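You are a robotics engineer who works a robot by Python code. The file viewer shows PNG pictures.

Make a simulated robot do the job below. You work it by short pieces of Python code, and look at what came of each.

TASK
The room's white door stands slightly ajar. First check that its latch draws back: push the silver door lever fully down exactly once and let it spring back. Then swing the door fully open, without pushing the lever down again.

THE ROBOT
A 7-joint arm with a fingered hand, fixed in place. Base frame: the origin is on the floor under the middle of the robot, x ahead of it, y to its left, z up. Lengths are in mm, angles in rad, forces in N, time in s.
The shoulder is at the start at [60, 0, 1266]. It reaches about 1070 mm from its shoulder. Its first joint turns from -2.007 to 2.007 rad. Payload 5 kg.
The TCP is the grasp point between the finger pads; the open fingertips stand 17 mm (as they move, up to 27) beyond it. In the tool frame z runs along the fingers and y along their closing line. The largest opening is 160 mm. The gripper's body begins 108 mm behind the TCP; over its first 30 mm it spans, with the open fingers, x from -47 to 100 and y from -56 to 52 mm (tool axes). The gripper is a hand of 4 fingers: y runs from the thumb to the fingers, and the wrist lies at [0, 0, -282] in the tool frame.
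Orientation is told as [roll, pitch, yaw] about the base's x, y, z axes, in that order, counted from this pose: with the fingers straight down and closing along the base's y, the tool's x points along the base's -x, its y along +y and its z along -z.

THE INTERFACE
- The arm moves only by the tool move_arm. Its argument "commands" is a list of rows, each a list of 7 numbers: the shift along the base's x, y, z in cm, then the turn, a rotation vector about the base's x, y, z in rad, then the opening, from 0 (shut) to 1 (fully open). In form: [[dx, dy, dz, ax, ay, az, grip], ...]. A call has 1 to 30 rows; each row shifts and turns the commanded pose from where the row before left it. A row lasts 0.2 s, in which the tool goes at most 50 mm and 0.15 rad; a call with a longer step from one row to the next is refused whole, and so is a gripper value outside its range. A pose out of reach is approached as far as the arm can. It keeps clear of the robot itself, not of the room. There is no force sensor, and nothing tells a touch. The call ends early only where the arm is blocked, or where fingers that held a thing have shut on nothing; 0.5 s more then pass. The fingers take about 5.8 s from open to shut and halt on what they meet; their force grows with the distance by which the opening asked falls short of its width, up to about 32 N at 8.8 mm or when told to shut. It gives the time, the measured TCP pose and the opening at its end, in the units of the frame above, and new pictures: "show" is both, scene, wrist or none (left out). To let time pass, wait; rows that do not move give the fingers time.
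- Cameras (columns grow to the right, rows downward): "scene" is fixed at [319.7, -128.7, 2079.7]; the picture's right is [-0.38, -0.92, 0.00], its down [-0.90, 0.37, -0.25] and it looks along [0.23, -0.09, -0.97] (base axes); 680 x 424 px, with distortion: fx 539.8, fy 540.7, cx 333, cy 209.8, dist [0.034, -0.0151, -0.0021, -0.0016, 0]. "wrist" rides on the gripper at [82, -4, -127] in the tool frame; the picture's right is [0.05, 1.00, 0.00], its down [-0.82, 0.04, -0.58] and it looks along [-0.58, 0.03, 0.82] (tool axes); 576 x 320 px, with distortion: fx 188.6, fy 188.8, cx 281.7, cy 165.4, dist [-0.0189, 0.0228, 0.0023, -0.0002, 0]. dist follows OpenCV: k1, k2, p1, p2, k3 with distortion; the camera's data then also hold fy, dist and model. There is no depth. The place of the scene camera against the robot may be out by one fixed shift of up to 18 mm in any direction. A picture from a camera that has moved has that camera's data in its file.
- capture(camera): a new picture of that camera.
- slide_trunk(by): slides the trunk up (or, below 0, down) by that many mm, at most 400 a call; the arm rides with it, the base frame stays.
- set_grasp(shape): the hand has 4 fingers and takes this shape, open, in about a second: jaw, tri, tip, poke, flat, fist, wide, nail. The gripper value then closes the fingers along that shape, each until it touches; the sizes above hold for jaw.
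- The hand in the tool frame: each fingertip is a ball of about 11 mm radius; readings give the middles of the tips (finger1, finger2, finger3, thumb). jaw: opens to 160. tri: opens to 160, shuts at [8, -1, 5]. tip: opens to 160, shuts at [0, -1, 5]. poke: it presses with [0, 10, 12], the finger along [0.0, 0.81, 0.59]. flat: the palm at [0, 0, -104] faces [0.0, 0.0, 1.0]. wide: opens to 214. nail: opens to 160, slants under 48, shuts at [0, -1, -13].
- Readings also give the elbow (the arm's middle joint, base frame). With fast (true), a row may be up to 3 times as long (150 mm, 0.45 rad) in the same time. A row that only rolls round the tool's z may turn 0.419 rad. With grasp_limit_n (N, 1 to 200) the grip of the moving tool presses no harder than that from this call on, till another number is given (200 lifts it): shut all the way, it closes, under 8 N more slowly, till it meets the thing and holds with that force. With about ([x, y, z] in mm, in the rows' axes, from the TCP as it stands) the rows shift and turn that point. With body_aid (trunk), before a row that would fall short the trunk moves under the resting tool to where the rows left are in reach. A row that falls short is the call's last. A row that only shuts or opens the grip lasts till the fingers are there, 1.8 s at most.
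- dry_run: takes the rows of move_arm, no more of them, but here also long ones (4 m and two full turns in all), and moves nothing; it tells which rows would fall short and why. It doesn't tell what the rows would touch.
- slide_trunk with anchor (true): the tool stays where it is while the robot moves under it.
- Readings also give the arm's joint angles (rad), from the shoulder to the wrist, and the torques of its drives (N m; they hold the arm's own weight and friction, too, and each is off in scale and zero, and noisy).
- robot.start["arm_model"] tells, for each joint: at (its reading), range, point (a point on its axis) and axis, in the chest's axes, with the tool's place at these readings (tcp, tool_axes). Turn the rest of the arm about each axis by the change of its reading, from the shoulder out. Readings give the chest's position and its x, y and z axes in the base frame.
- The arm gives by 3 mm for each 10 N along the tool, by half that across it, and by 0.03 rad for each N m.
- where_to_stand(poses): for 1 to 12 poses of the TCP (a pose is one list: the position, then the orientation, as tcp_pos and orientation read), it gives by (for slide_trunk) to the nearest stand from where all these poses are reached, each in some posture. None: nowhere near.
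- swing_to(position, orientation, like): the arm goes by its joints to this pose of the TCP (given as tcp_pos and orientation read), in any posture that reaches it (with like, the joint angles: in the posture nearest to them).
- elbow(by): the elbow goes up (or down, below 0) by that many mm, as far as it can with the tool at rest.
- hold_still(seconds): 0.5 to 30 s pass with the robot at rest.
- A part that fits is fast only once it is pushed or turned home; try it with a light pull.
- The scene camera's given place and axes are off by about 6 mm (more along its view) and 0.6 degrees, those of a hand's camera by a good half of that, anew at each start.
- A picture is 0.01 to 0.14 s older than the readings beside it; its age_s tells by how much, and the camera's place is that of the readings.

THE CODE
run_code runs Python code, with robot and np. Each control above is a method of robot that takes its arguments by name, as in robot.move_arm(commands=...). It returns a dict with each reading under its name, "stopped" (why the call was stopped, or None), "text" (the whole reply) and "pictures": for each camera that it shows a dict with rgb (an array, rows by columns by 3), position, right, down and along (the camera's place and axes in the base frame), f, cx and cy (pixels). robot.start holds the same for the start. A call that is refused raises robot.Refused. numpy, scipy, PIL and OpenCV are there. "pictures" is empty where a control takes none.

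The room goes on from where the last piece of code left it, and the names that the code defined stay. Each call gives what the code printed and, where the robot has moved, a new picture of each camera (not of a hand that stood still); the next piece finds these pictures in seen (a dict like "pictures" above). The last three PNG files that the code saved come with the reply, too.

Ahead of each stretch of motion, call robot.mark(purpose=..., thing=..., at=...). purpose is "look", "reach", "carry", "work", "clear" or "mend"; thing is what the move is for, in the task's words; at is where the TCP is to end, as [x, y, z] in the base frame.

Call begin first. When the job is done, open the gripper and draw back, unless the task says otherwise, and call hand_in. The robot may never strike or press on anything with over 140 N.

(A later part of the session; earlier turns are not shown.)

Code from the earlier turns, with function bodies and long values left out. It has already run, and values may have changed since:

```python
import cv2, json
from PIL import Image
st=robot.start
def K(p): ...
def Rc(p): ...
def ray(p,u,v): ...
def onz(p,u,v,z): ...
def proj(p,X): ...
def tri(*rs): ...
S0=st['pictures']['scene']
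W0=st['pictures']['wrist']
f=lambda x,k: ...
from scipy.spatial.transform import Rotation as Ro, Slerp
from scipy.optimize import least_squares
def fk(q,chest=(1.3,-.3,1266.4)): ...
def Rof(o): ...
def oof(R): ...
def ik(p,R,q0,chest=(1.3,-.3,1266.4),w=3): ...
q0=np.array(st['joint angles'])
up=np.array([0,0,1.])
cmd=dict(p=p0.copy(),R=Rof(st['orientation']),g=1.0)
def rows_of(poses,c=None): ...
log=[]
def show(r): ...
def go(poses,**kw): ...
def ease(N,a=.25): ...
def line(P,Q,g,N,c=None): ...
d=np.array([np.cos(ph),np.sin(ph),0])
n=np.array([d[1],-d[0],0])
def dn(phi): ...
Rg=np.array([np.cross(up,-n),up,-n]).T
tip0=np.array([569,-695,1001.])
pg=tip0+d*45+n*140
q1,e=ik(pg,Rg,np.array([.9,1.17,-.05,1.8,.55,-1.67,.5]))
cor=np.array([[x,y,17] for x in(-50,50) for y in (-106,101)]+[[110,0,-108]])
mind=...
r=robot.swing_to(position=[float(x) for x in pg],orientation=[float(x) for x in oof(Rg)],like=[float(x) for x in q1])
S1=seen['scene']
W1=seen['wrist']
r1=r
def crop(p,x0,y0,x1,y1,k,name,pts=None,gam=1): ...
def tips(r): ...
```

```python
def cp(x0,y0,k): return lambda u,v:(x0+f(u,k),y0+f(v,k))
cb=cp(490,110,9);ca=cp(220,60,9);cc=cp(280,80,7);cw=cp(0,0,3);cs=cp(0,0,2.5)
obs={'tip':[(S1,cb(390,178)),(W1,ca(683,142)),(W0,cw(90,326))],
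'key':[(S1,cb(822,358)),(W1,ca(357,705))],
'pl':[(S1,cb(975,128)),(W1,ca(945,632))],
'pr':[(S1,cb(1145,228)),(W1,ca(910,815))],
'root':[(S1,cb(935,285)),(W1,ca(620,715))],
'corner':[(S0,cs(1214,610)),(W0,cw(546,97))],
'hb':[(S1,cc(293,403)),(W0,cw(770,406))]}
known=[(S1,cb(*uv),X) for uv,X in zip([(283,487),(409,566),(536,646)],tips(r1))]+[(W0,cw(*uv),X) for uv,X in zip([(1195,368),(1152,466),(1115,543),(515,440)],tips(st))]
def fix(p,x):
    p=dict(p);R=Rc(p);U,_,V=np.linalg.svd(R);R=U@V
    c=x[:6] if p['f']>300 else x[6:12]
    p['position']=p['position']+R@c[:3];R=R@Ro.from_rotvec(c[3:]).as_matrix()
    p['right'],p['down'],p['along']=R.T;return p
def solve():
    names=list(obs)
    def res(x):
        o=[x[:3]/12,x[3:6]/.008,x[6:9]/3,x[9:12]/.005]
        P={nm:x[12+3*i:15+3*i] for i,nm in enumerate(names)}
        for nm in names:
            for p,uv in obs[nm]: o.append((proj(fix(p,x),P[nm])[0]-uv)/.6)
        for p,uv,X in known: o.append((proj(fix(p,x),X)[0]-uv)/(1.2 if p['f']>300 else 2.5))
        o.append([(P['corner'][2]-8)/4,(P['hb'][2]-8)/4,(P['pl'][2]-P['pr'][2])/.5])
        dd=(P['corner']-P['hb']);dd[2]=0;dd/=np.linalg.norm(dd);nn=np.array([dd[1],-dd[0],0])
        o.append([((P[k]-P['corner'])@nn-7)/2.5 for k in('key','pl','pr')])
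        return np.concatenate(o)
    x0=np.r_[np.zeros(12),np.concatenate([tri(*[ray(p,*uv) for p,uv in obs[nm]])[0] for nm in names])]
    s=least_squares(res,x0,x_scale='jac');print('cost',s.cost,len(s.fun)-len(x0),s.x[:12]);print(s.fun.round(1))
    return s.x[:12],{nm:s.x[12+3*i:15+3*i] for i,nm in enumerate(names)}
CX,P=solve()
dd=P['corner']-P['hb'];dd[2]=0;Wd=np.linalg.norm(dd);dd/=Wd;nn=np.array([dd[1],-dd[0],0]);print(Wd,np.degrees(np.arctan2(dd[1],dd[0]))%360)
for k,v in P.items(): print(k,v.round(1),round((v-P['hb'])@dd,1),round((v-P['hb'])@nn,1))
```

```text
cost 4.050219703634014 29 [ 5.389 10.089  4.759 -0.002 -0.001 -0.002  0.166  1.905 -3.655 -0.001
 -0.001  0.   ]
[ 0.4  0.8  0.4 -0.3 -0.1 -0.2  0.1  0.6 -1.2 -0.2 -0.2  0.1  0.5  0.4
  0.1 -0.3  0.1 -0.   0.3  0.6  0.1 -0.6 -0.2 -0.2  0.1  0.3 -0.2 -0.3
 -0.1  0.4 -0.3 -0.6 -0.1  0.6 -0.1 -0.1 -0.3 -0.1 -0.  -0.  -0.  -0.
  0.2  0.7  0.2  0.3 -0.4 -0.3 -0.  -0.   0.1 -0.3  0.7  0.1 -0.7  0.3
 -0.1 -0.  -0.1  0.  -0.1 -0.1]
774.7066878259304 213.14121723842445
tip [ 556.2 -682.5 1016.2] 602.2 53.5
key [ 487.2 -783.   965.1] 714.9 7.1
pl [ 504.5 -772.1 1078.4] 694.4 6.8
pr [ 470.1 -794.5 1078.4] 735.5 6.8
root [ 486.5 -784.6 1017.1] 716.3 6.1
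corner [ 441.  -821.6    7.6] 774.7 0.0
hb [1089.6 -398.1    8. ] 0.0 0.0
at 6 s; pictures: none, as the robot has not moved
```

```python
d,n=dd,nn;HB=P['hb'].copy();HB[2]=0
def D(r_,s_,z): return HB+d*r_+n*s_+up*z
def toD(X): return np.array([(X-HB)@d,(X-HB)@n,X[2]])
def onn(p,u,v,s_):
    o,e=ray(fix(p,CX),u,v);return o+e*(s_-(o-HB)@n)/(e@n)
for uv in [(683,142),(688,280),(695,420),(700,540),(680,640),(668,760),(650,840)]:
    print(toD(onn(W1,*ca(*uv),53.5)))
pa=D(715-68,47,1014)
ps=line(pa,np.array([np.cross(up,-n),up,-n]).T,0.33,20)
t=robot.dry_run(commands=rows_of(ps))['text'];print(t)
if t.startswith('every'):
    robot.mark(purpose='reach',thing='silver door lever',at=[float(x) for x in pa])
    r=go(ps)
```

```text
[ 602.359   53.5   1016.174]
[ 620.575   53.5   1018.605]
[ 640.772   53.5   1021.592]
[ 659.666   53.5   1024.231]
[ 676.876   53.5   1022.675]
[ 699.145   53.5   1022.694]
[ 715.251   53.5   1020.953]
every row is in reach
fingertips at the last pose, as now bent (base frame): [[551.0, -701.0, 1104.0], [526.0, -718.0, 1104.0], [500.0, -734.0, 1104.0], [525.0, -716.0, 922.0]]
stopped None
time 11.6
tcp_pos [521.1, -713.3, 1014.6]
orientation [1.572, -0.002, -2.565]
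grip_width 53.1
fingertips [[29.9, 36.5, 5.8], [0.7, 36.0, 6.0], [-29.3, 36.2, 6.9], [-0.1, -38.1, 3.0]]
joint angles [0.909, 1.227, -0.115, 1.517, 0.443, -1.379, 0.478]
joint torques [-1.72, -45.37, -0.18, -9.84, 0.01, -1.2, -0.01]
elbow [289.2, -300.2, 1357.3]
chest position [-1.1, -0.4, 1264.9]
err [-1.095 -0.851  0.6  ] [-0.002  0.001 -0.002]
at 12 s; pictures: scene, wrist
```

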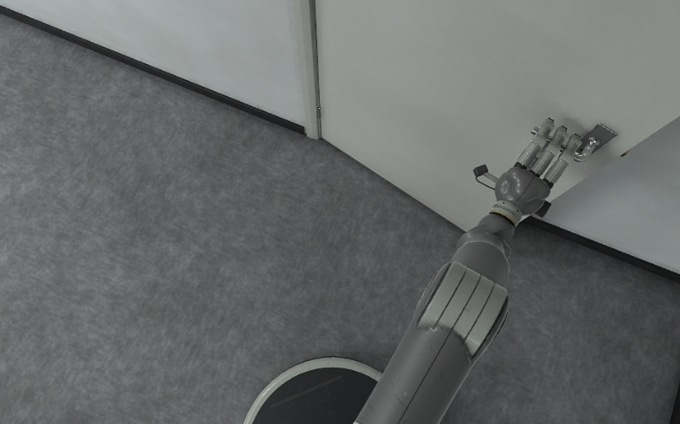

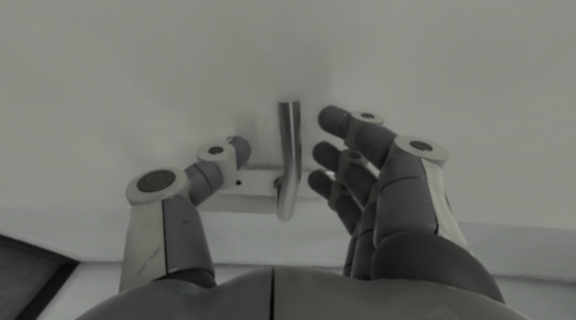

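```python
S2=seen['scene'];W2=seen['wrist'];r2=r
LV=np.array([D(602.3,53.5,1016.2),D(620.6,53.5,1018.6),D(640.8,53.5,1021.6),D(659.7,53.5,1024),D(677,53.5,1022.7),D(699,53.5,1022)])
crop(fix(W2,CX),190,70,410,250,6,'a.png',np.r_[tips(r),LV,[P['key'],P['root']]],1.4)
crop(fix(S2,CX),490,100,650,210,9,'b.png',np.r_[tips(r),LV[:1]],1.4)
```

```text
at 12 s; pictures: a.png, b.png
```

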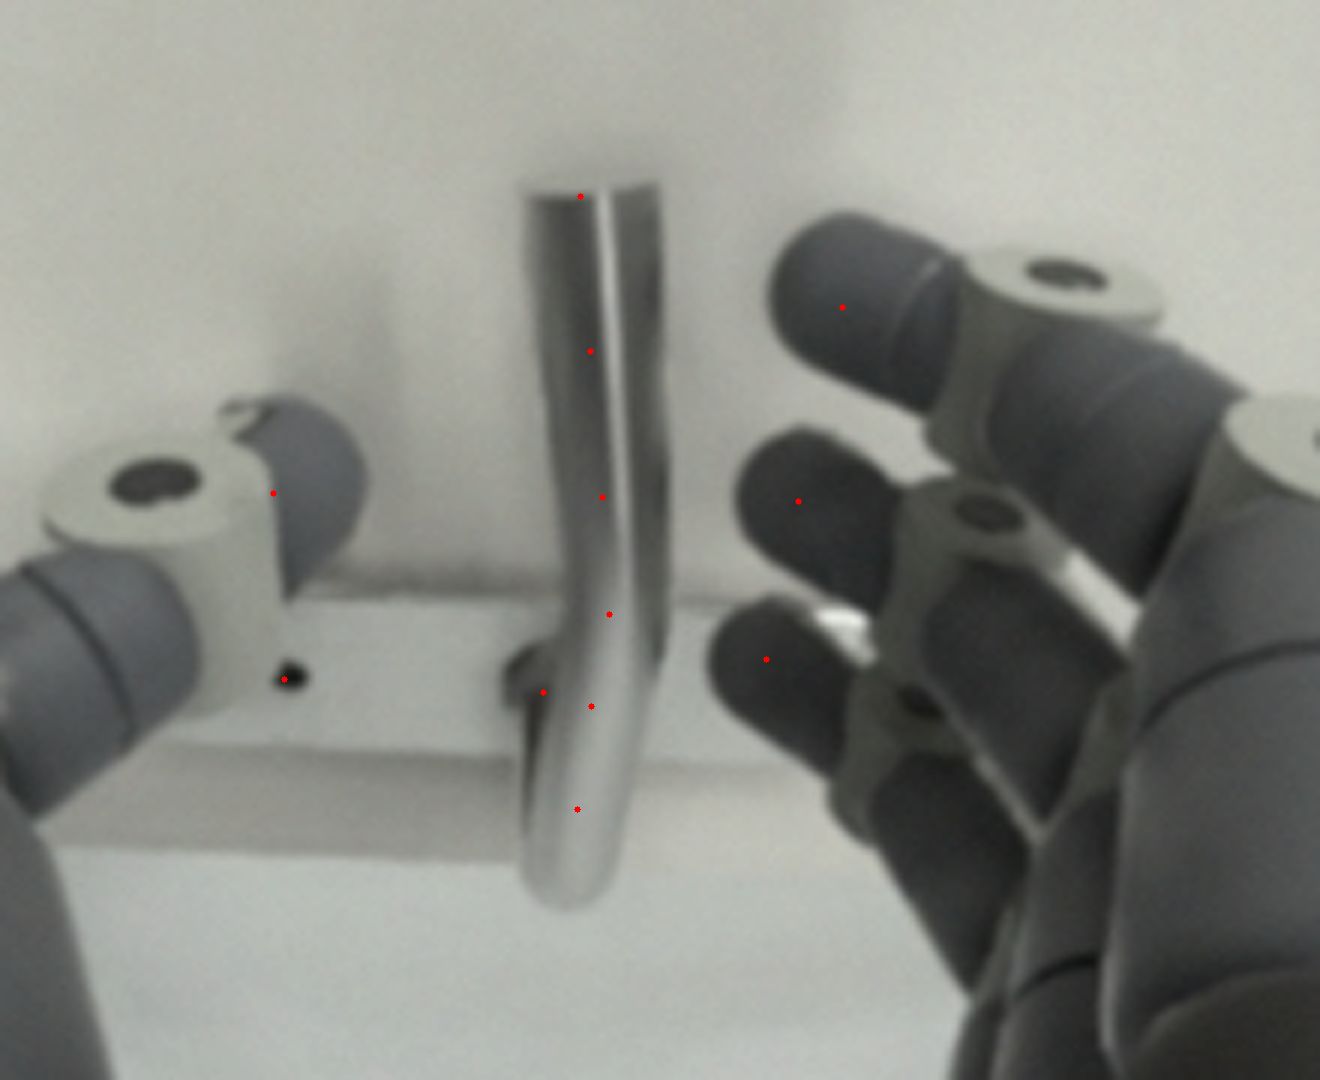

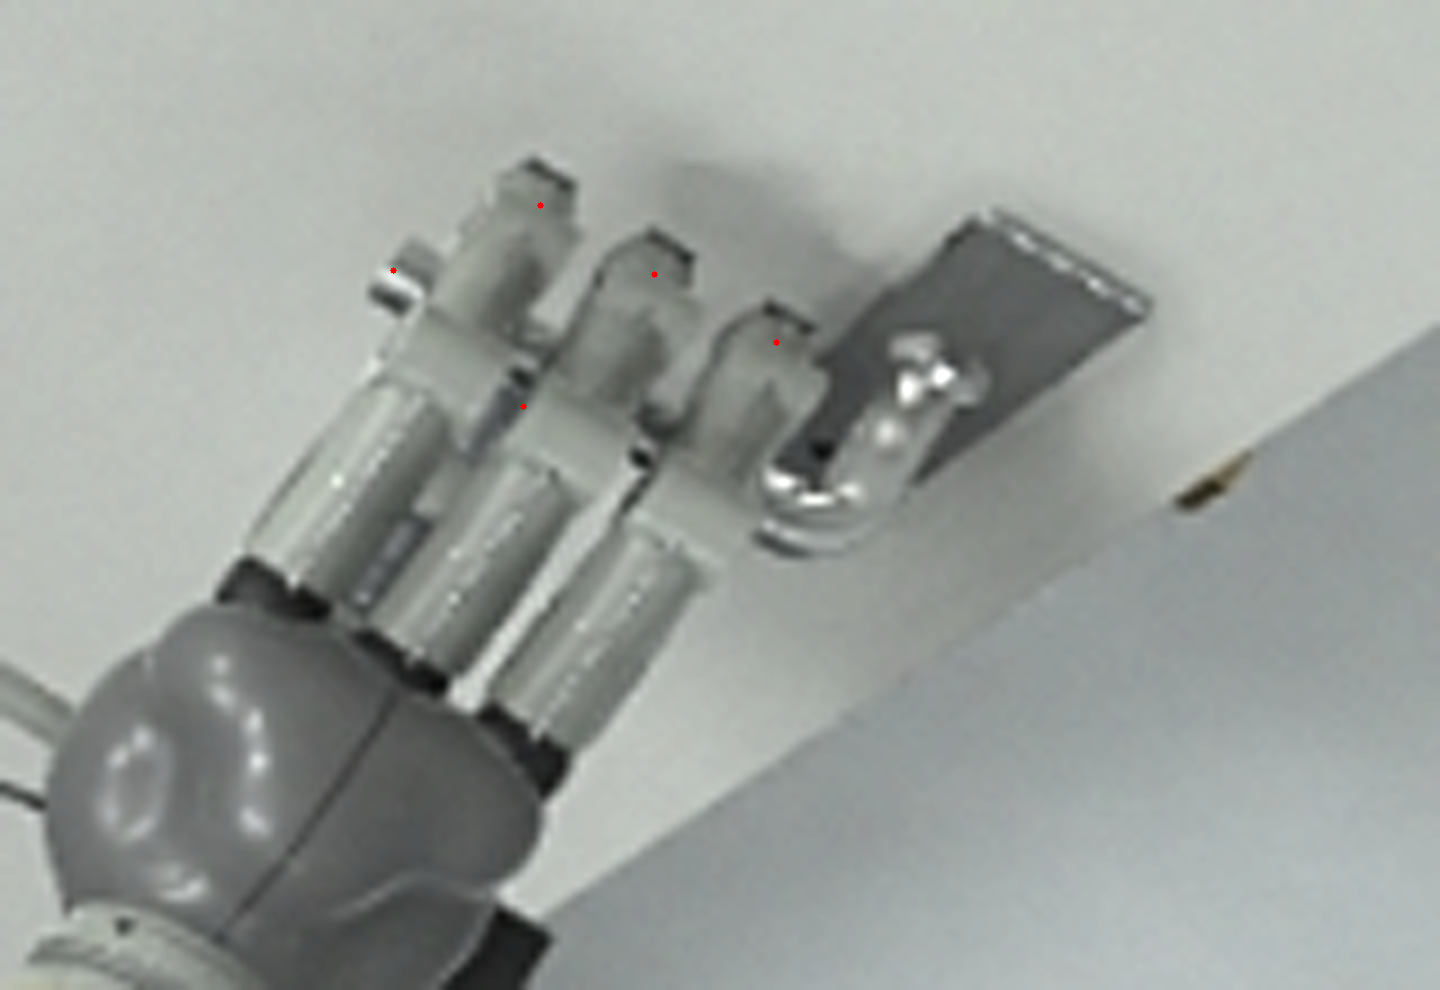

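```python
c2=cp(190,70,6)
obs['tip'].append((W2,c2(592,190)));obs['key'].append((W2,c2(290,676)))
known+=[(W2,c2(*uv),X) for uv,X in zip([(853,298),(808,498),(773,660),(283,483)],tips(r2))]
CX,P=solve()
for k,v in P.items(): print(k,toD(v))
SO=toD(P['tip'])[1];SP=D(715,SO,1017.5);Rg=cmd['R'].copy()
def press(a):
    Z=Ro.from_rotvec(n*np.radians(a)).as_matrix()
    return SP+Z@(D(715-64,SO+4,1004.5)-SP),Z@Ro.from_rotvec(n*np.radians(5)).as_matrix()@Rg,0.33
pc,Rc_,_=press(0);a0=toD(cmd['p']);a1=toD(pc)
ps=[(D(a0[0]+(a1[0]-a0[0])*h,a0[1]+(a1[1]-a0[1])*h,a0[2]+(a1[2]-a0[2])*v),Ro.from_rotvec(n*np.radians(5*h)).as_matrix()@Rg,.33) for h,v in[(.4,.05),(.8,.3),(1,.62),(1,1)]]
ps+=[press(a) for a in np.linspace(0,28,11)[1:]]
t=robot.dry_run(commands=rows_of(ps+[press(a) for a in(35,42,49,56)]))['text'];print(t)
if t.startswith('every') and abs(SO-53.5)<3:
    robot.mark(purpose='work',thing='silver door lever',at=[float(x) for x in press(28)[0]])
    r=go(ps)
```

```text
cost 6.14470316995338 41 [ 5.091 10.356  2.999 -0.002 -0.001 -0.002 -1.026  2.461 -4.315 -0.
  0.001  0.001]
[ 0.4  0.9  0.2 -0.3 -0.1 -0.2 -0.3  0.8 -1.4 -0.   0.2  0.1  0.5  0.2
  1.1 -0.5  0.1 -0.  -0.6  0.2  0.4  0.6  0.7 -0.7 -0.4  0.1 -0.2 -0.2
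  0.1  0.2 -0.2 -0.2 -0.1  0.3 -0.3 -0.6 -0.1  0.5 -0.1 -0.2 -0.5  0.1
 -0.1  0.1 -0.2  0.1  0.1  0.7  0.1  0.3 -0.5 -0.3  0.2 -0.2  0.3 -0.5
  0.9 -0.1 -0.1  0.1 -0.4  0.5 -0.3 -0.  -0.2 -0.3 -0.2  0.5 -0.3 -0.
 -0.1 -0.1 -0.2 -0.2]
tip [ 602.105   53.079 1016.323]
key [715.143   6.716 965.118]
pl [ 694.767    6.398 1078.197]
pr [ 735.954    6.451 1078.224]
root [ 716.797    5.623 1016.617]
corner [774.619  -0.172   6.982]
hb [-0.7    0.352  7.894]
every row is in reach
fingertips at the last pose, as now bent (base frame): [[523.0, -707.0, 949.0], [511.0, -715.0, 975.0], [498.0, -723.0, 1001.0], [455.0, -748.0, 939.0]]
stopped None
time 14.9
tcp_pos [503.2, -713.9, 978.0]
orientation [1.569, -0.574, -2.559]
grip_width 52.9
fingertips [[28.8, 36.9, 7.9], [0.2, 36.6, 7.0], [-30.5, 36.5, 5.9], [0.0, -38.8, 4.3]]
joint angles [0.805, 1.33, -0.293, 1.484, 0.525, -1.421, 0.077]
joint torques [-1.57, -42.3, -1.88, -5.74, 0.38, -0.51, -0.18]
elbow [320.5, -287.6, 1320.8]
chest position [-1.2, -0.0, 1264.9]
err [ 1.248 -0.272  2.024] [ 0.002 -0.001  0.003]
at 15 s; pictures: scene, wrist
```

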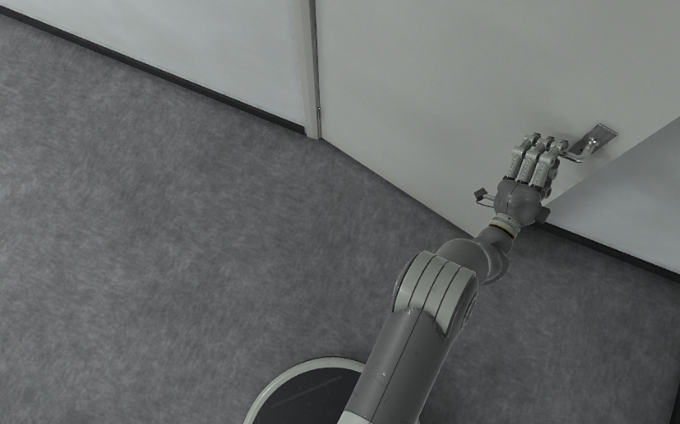

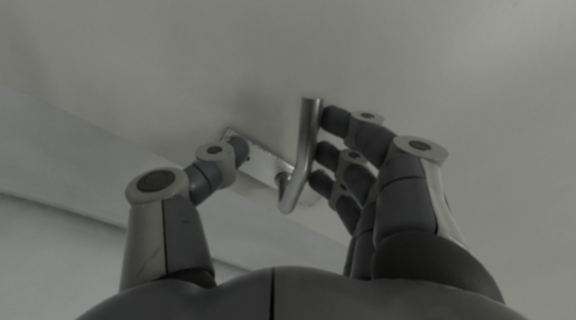

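```python
S3=seen['scene'];W3=seen['wrist'];r3=r
def lev(a):
    Z=Ro.from_rotvec(n*np.radians(a)).as_matrix();return SP+(LV-SP)@Z.T
crop(fix(W3,CX),190,70,410,250,6,'a.png',np.r_[tips(r),lev(26),[P['key'],P['root']]],1.4)
crop(fix(S3,CX),490,100,650,210,9,'b.png',[P['pl'],P['pr']],1.4)
def lang(W,u,v):
    x=toD(onn(W,u,v,SO));return np.degrees(np.arctan2(1017.5-x[2],715-x[0]))-0.6,np.hypot(1017.5-x[2],715-x[0])
print(lang(W3,312.5,98))
def Jv(r):
    p,R,Pp,A=fk(np.array(r['joint angles']),r['chest position']);return np.cross(A,(p-Pp)/1000)
print(Jv(r3)@Rof(r3['orientation']))
```

```text
(np.float64(24.604664628317774), np.float64(112.30524065512505))
[[-0.705 -0.456 -0.023]
 [ 0.402 -0.719 -0.283]
 [ 0.493  0.115 -0.046]
 [ 0.094 -0.451 -0.351]
 [-0.248 -0.085 -0.001]
 [-0.018 -0.243 -0.001]
 [ 0.    -0.    -0.   ]]
at 15 s; pictures: a.png, b.png
```

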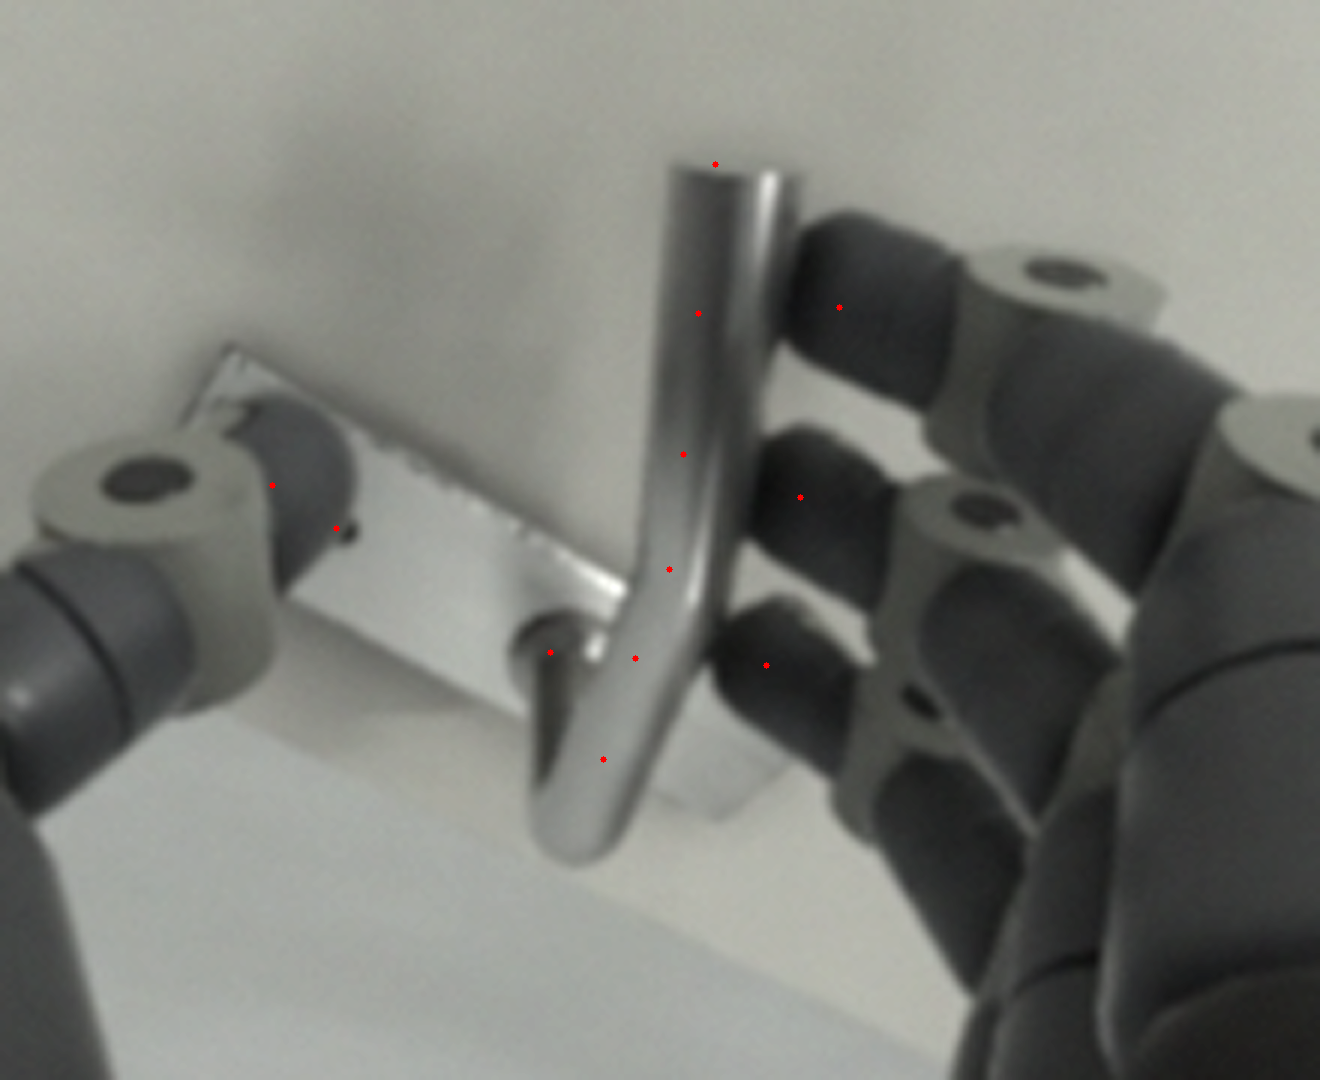

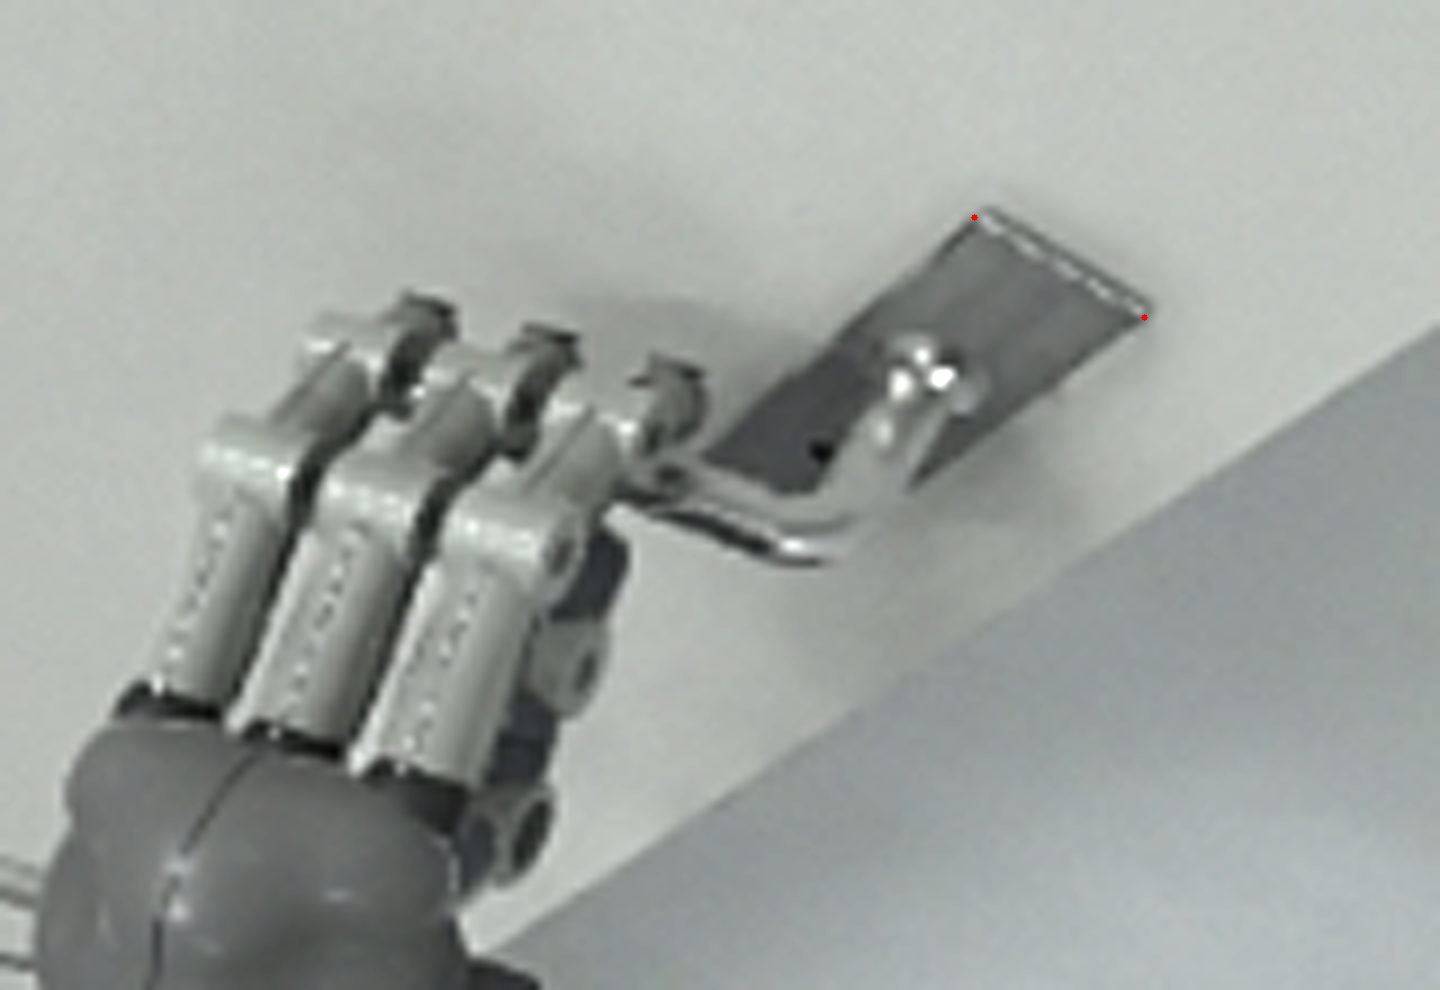

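```python
a=28;robot.mark(purpose='work',thing='silver door lever',at=[float(x) for x in press(44)[0]])
hist=[]
while a<56:
    r=go([press(a+2),press(a+4)],show='wrist');a+=4;hist.append((a,r))
    F=(r['joint torques'][5]+1.15)/.243;print('>>>',a,F)
    if r['stopped'] or F>12 or r['joint torques'][6]<-.5 or r['fingertips'][0][1]>40: break
```

```text
stopped None
time 15.8
tcp_pos [500.8, -715.1, 973.6]
orientation [1.57, -0.64, -2.561]
grip_width 53.5
fingertips [[29.6, 37.6, 6.4], [0.1, 37.0, 6.3], [-30.5, 36.5, 5.9], [0.0, -38.8, 4.3]]
joint angles [0.794, 1.344, -0.314, 1.475, 0.532, -1.424, 0.03]
joint torques [-1.43, -42.46, -2.35, -6.23, 0.47, -0.41, -0.14]
elbow [323.2, -284.8, 1315.5]
chest position [-1.2, -0.0, 1264.9]
err [1.376 0.179 1.039] [ 0.004 -0.004  0.002]
>>> 32 3.045267489711934
stopped None
time 16.5
tcp_pos [498.5, -718.5, 970.7]
orientation [1.572, -0.709, -2.557]
grip_width 53.6
fingertips [[29.9, 38.0, 5.7], [0.1, 37.0, 6.3], [-30.5, 36.5, 5.9], [0.0, -38.8, 4.3]]
joint angles [0.785, 1.358, -0.337, 1.468, 0.539, -1.426, -0.017]
joint torques [-0.92, -42.12, -2.78, -5.93, 0.75, -0.46, -0.18]
elbow [326.3, -281.3, 1312.8]
chest position [-1.1, -0.0, 1264.9]
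err [ 1.798 -1.444  1.335] [ 0.003 -0.006  0.007]
>>> 36 2.839506172839506
stopped None
time 17.4
tcp_pos [495.3, -718.7, 966.4]
orientation [1.571, -0.779, -2.565]
grip_width 53.1
fingertips [[29.7, 38.1, 7.3], [0.1, 37.0, 6.3], [-30.5, 36.5, 5.9], [0.0, -38.8, 4.3]]
joint angles [0.773, 1.37, -0.358, 1.466, 0.555, -1.426, -0.072]
joint torques [-0.92, -40.95, -2.76, -5.3, 0.59, -0.31, -0.16]
elbow [327.2, -280.3, 1304.4]
chest position [-1.2, -0.0, 1264.9]
err [ 1.499  0.25  -0.003] [ 0.003 -0.005 -0.002]
>>> 40 3.4567901234567895
stopped None
time 18.1
tcp_pos [492.5, -721.1, 963.6]
orientation [1.576, -0.849, -2.564]
grip_width 53.4
fingertips [[29.9, 36.8, 5.8], [0.1, 37.0, 6.3], [-30.5, 36.5, 5.9], [0.0, -38.8, 4.3]]
joint angles [0.764, 1.388, -0.38, 1.454, 0.564, -1.429, -0.119]
joint torques [-0.77, -41.71, -3.43, -5.6, 0.77, -0.36, -0.19]
elbow [329.5, -277.7, 1300.0]
chest position [0.5, 0.7, 1265.5]
err [ 1.767 -0.147 -0.09 ] [ 0.001 -0.007  0.003]
>>> 44 3.2510288065843618
stopped None
time 19.0
tcp_pos [491.6, -722.1, 965.2]
orientation [1.577, -0.917, -2.565]
grip_width 54.2
fingertips [[30.1, 40.9, 6.5], [-1.1, 37.0, 7.3], [-30.5, 36.5, 5.9], [0.0, -38.8, 4.3]]
joint angles [0.752, 1.395, -0.403, 1.452, 0.571, -1.422, -0.169]
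joint torques [0.2, -37.61, -3.61, -2.9, 0.95, 0.41, -0.31]
elbow [332.4, -275.9, 1297.9]
chest position [0.6, 1.1, 1265.6]
err [4.085 0.954 3.96 ] [ 0.001 -0.009  0.003]
>>> 48 6.419753086419752
at 19 s; pictures: scene, wrist
```

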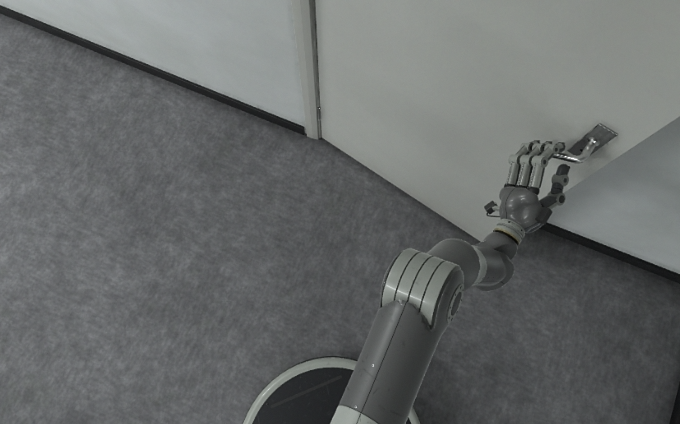

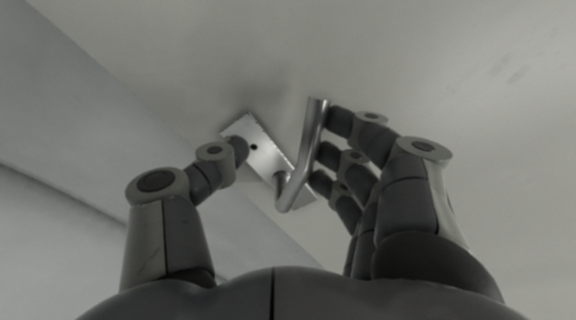

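```python
def rect(W,s_,k=4):
    rr,zz=np.meshgrid(np.arange(590,750,1/k),np.arange(1085,915,-1/k))
    X=HB+rr[...,None]*d+s_*n+zz[...,None]*up
    uv=proj(fix(W,CX),X.reshape(-1,3)).reshape(*rr.shape,2).astype(np.float32)
    im=cv2.remap(W['rgb'],uv[...,0],uv[...,1],cv2.INTER_CUBIC);im=np.clip(im*1.4,0,255).astype(np.uint8)
    for A in (0,30,35,40,45):
        x=toD(lev(A)[0]);cv2.circle(im,(int((x[0]-590)*k),int((1085-x[2])*k)),3,(255,0,0),-1)
    return im
Image.fromarray(np.hstack([rect(h[1]['pictures']['wrist'],SO) for h in hist[-3:]])).save('a.png')
crop(fix(seen['scene'],CX),490,100,650,210,9,'b.png',[P['pl'],P['pr']],1.4)
```

```text
at 19 s; pictures: a.png, b.png
```

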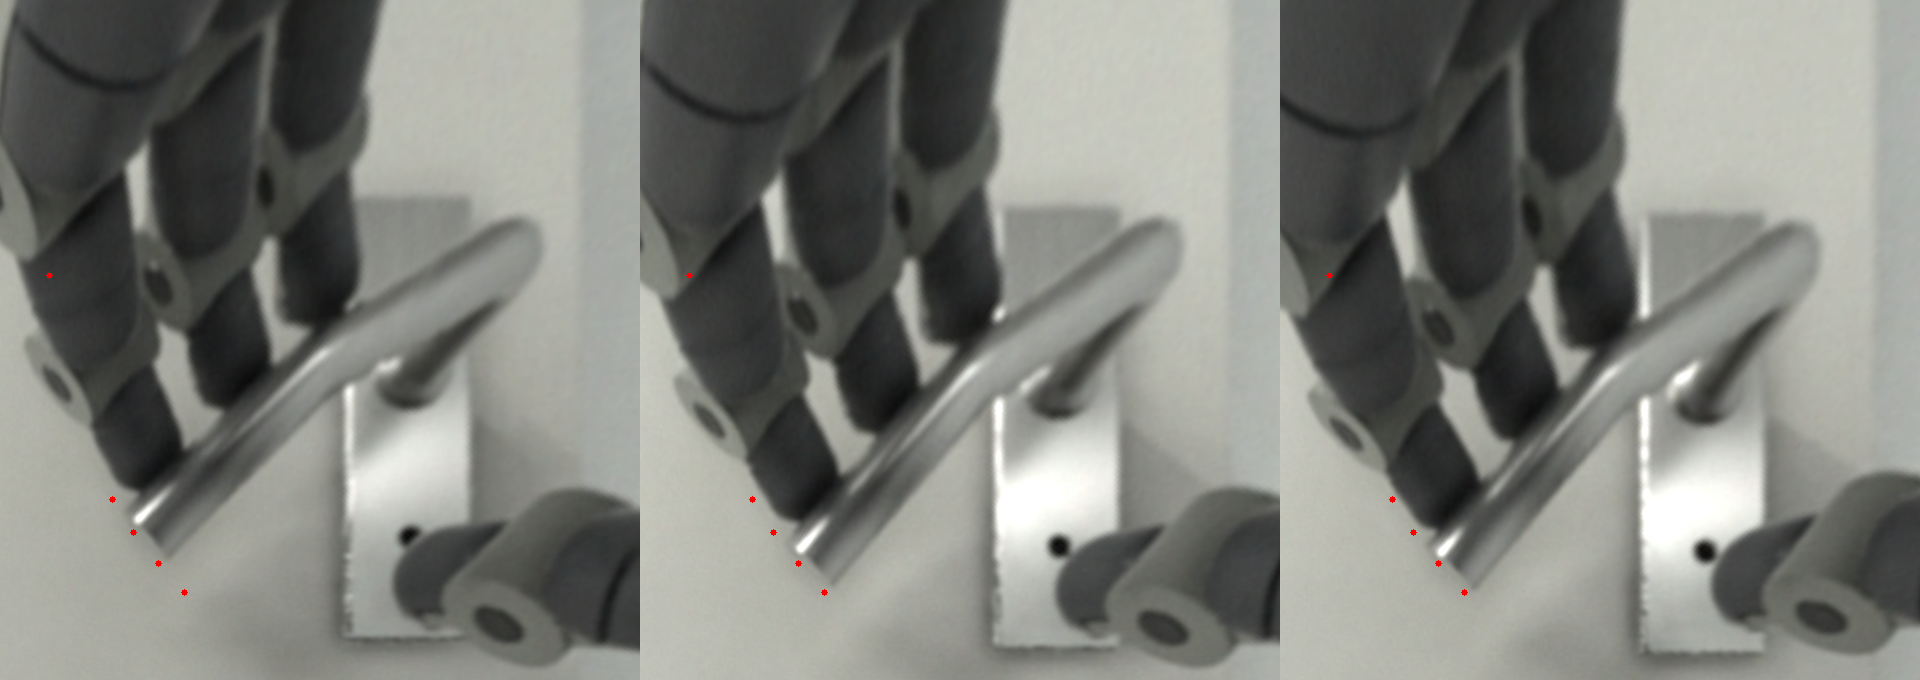

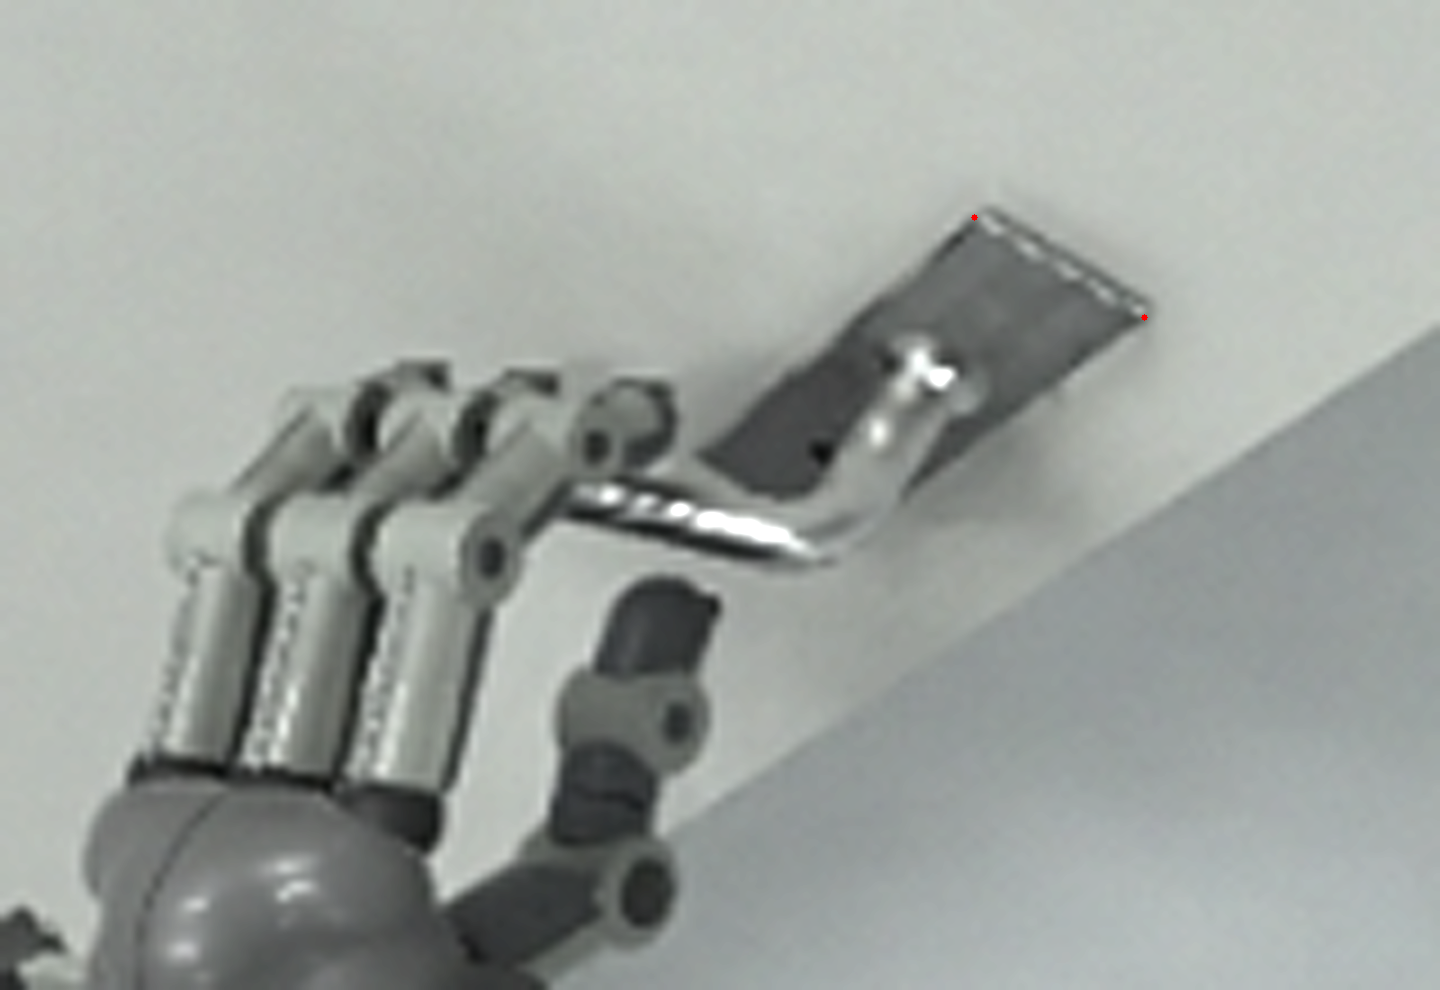

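```python
ps=[press(x) for x in (45,39,31.5,24,16.5,9,2)]
ps+=[(D(715-65,SO+4,1013),Ro.from_rotvec(n*np.radians(2.5)).as_matrix()@Rg,.33),(D(715-66,SO,1020),Ro.from_rotvec(n*np.radians(.7)).as_matrix()@Rg,.33),(D(715-66,SO-8,1022.5),Rg,.33),(D(715-66,SO-13,1023),Rg,.33),(D(715-66,SO-15,1023),Rg,.33)]
robot.mark(purpose='work',thing='silver door lever (let it spring back)',at=[float(x) for x in ps[-1][0]])
r=go(ps,show='both');r4=r
Image.fromarray(rect(r['pictures']['wrist'],SO)).save('a.png')
crop(fix(r['pictures']['scene'],CX),490,100,650,210,7,'b.png',[P['pl'],P['pr'],P['tip']],1.4)
```

```text
stopped None
time 22.0
tcp_pos [525.4, -720.6, 1021.9]
orientation [1.573, -0.001, -2.562]
grip_width 52.8
fingertips [[29.7, 36.8, 6.1], [0.4, 35.5, 7.5], [-30.5, 36.5, 5.9], [0.0, -38.8, 4.3]]
joint angles [0.904, 1.222, -0.131, 1.496, 0.426, -1.346, 0.482]
joint torques [-1.9, -46.9, -0.42, -9.83, -0.02, -1.12, -0.07]
elbow [289.0, -299.9, 1360.8]
chest position [0.6, 0.4, 1265.5]
err [ 0.003  0.412 -1.1  ] [-0.002 -0.     0.001]
at 22 s; pictures: scene, wrist, a.png, b.png
```

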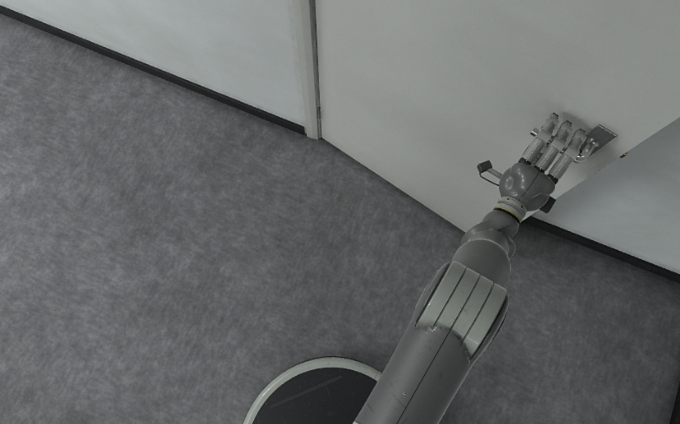

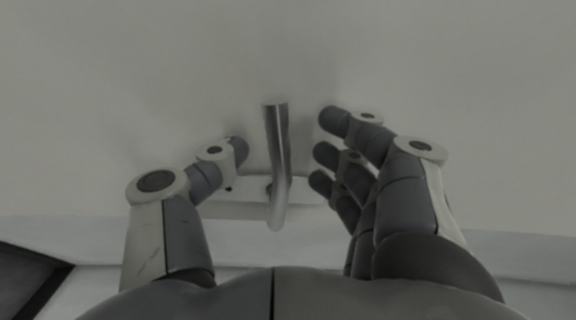

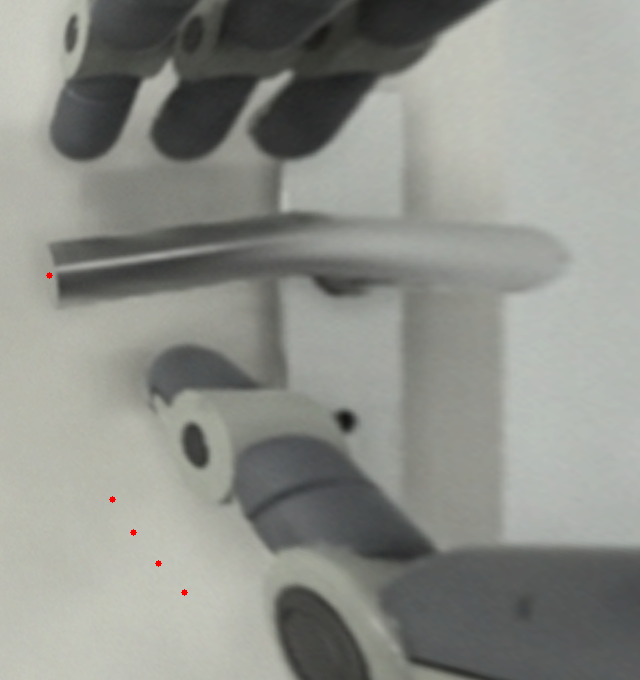

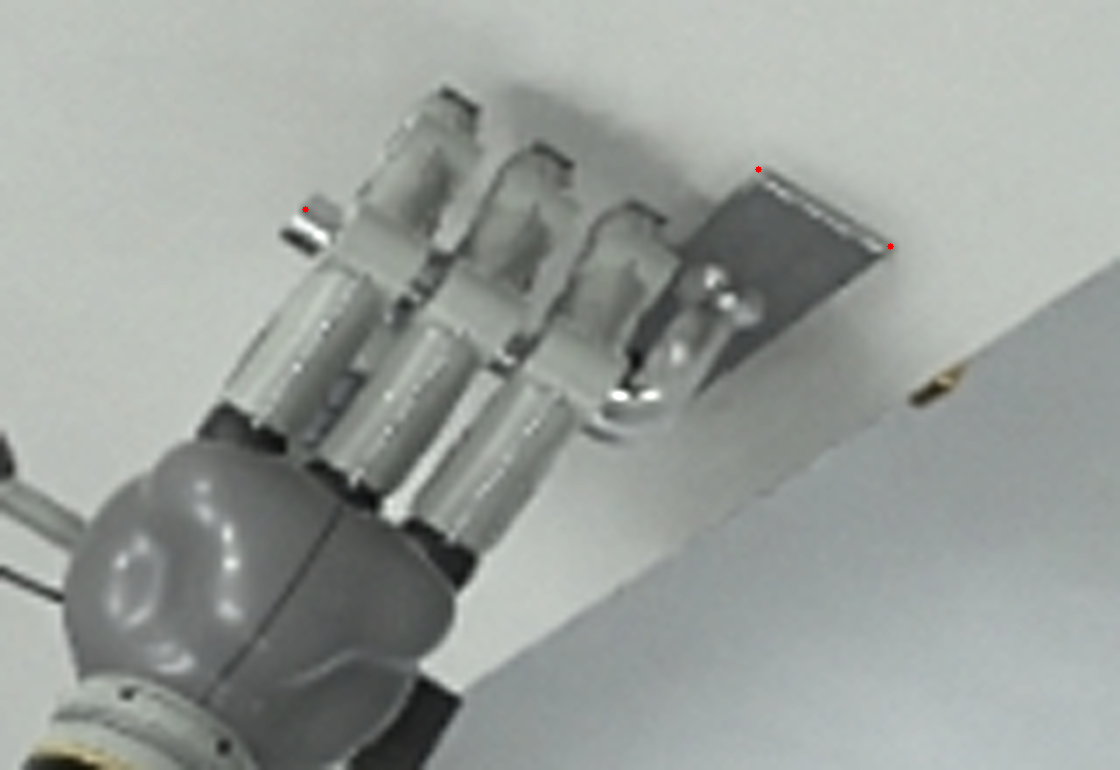

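```python
hk=tri(ray(fix(S1,CX),*cc(275,238)),ray(fix(W0,CX),*cw(759,464)));print('knuckle',toD(hk[0]),hk[1])
print('upper knuckle',toD(onn(W0,*cw(678,785),5)))
HG=D(-4,5,0);PHI0=np.degrees(np.arctan2(d[1],d[0]))%360
q=np.array(r2['joint angles'])
for x in range(0,49,4): q,e=ik(*press(x)[:2],q)
print('model',q,'real',hist[-1][1]['joint angles'])
SPH=np.array([[30,37,6,11],[-30,37,6,11],[0,-38,4,13],[30,68,-40,15],[-30,68,-40,15],[0,-75,-40,16],[0,0,-130,60],[85,0,-132,25],[-55,0,-155,22],[0,0,-200,45],[0,0,-282,62]],float)
def spheres(q):
    p,R,Pp,A=fk(q);C=[p+SPH[:,:3]@R.T];rad=list(SPH[:,3])
    for a_,b_,k,rr in((Pp[5],Pp[4],4,55),(Pp[4],Pp[3],2,68),(Pp[3],Pp[1],4,62)):
        C.append(np.array([a_+(b_-a_)*(i+1)/k for i in range(k)]));rad+=[rr]*k
    return np.vstack(C),np.array(rad),p,R
def box(X,lo,hi):
    e=np.maximum(np.array(lo)-X,X-np.array(hi));return np.linalg.norm(np.maximum(e,0),axis=1)+np.minimum(e.max(1),0)
def DP(phi,r_,s_,z):
    d_,n_=dn(phi);return HG+d_*(r_+4)+n_*(s_-5)+up*z
def clear(C,rad,phi):
    d_,n_=dn(phi);X=np.c_[(C-HG)@d_-4,(C-HG)@n_+5,C[:,2]]
    return np.minimum(box(X,[0,-42,0],[776,0,2100]),box(X,[600,-104,1006],[725,62,1033]))-rad
def ORI(psi,beta,rho=0):
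    B=np.array([[0,0,1.],[1,0,0],[0,1,0]])
    return Ro.from_euler('ZYX',[psi,beta,rho],degrees=True).as_matrix()@B
def pull(phi): return DP(phi,649,SO-15,1023),ORI(phi+90,0)
print(np.abs(pull(PHI0)[1]-Rg).max(),pull(PHI0)[0]-cmd['p'])
q=np.array(r4['joint angles']);QP={}
for phi in range(210,164,-5):
    q,e=ik(*pull(phi),q);QP[phi]=q;C,rad,_,_=spheres(q);print(phi,q,round(e,1),clear(C,rad,phi)[10:].min().round())
for u,v in[(333,357),(245,420),(415,415)]: print([onz(fix(S1,CX),u,v,z).round() for z in(200,350)])
```

```text
knuckle [ 43.326  60.429 405.944] [1.8152309141750798, 1.8152309141749128]
upper knuckle [   1.141    5.    1018.156]
model [ 0.759  1.4   -0.401  1.452  0.569 -1.431 -0.173] real [0.752, 1.395, -0.403, 1.452, 0.571, -1.422, -0.169]
5.551115123125783e-16 [ 0. -0.  0.]
210 [ 0.889  1.175 -0.099  1.629  0.544 -1.451  0.466] 0.0 196.0
205 [ 0.858  1.123 -0.046  1.804  0.745 -1.615  0.467] 0.0 196.0
200 [ 0.812  1.092  0.009  1.941  0.968 -1.779  0.501] 0.0 196.0
195 [ 0.738  1.078  0.058  2.043  1.221 -1.926  0.569] 0.0 196.0
190 [ 0.627  1.075  0.092  2.105  1.493 -2.032  0.65 ] 0.0 196.0
185 [ 0.493  1.076  0.121  2.127  1.761 -2.088  0.709] 0.0 196.0
180 [ 0.359  1.081  0.152  2.107  2.014 -2.118  0.73 ] 0.0 196.0
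175 [ 0.233  1.091  0.181  2.046  2.251 -2.147  0.723] 0.0 192.0
170 [ 0.113  1.108  0.195  1.946  2.476 -2.19   0.7  ] 0.0 174.0
165 [-0.003  1.135  0.187  1.809  2.694 -2.255  0.673] 0.0 139.0
[array([ 276., -116.,  200.]), array([ 278., -117.,  350.])]
[array([202., 223., 200.]), array([211., 195., 350.])]
[array([   6., -295.,  200.]), array([  31., -281.,  350.])]
at 22 s; pictures: none, as the robot has not moved
```

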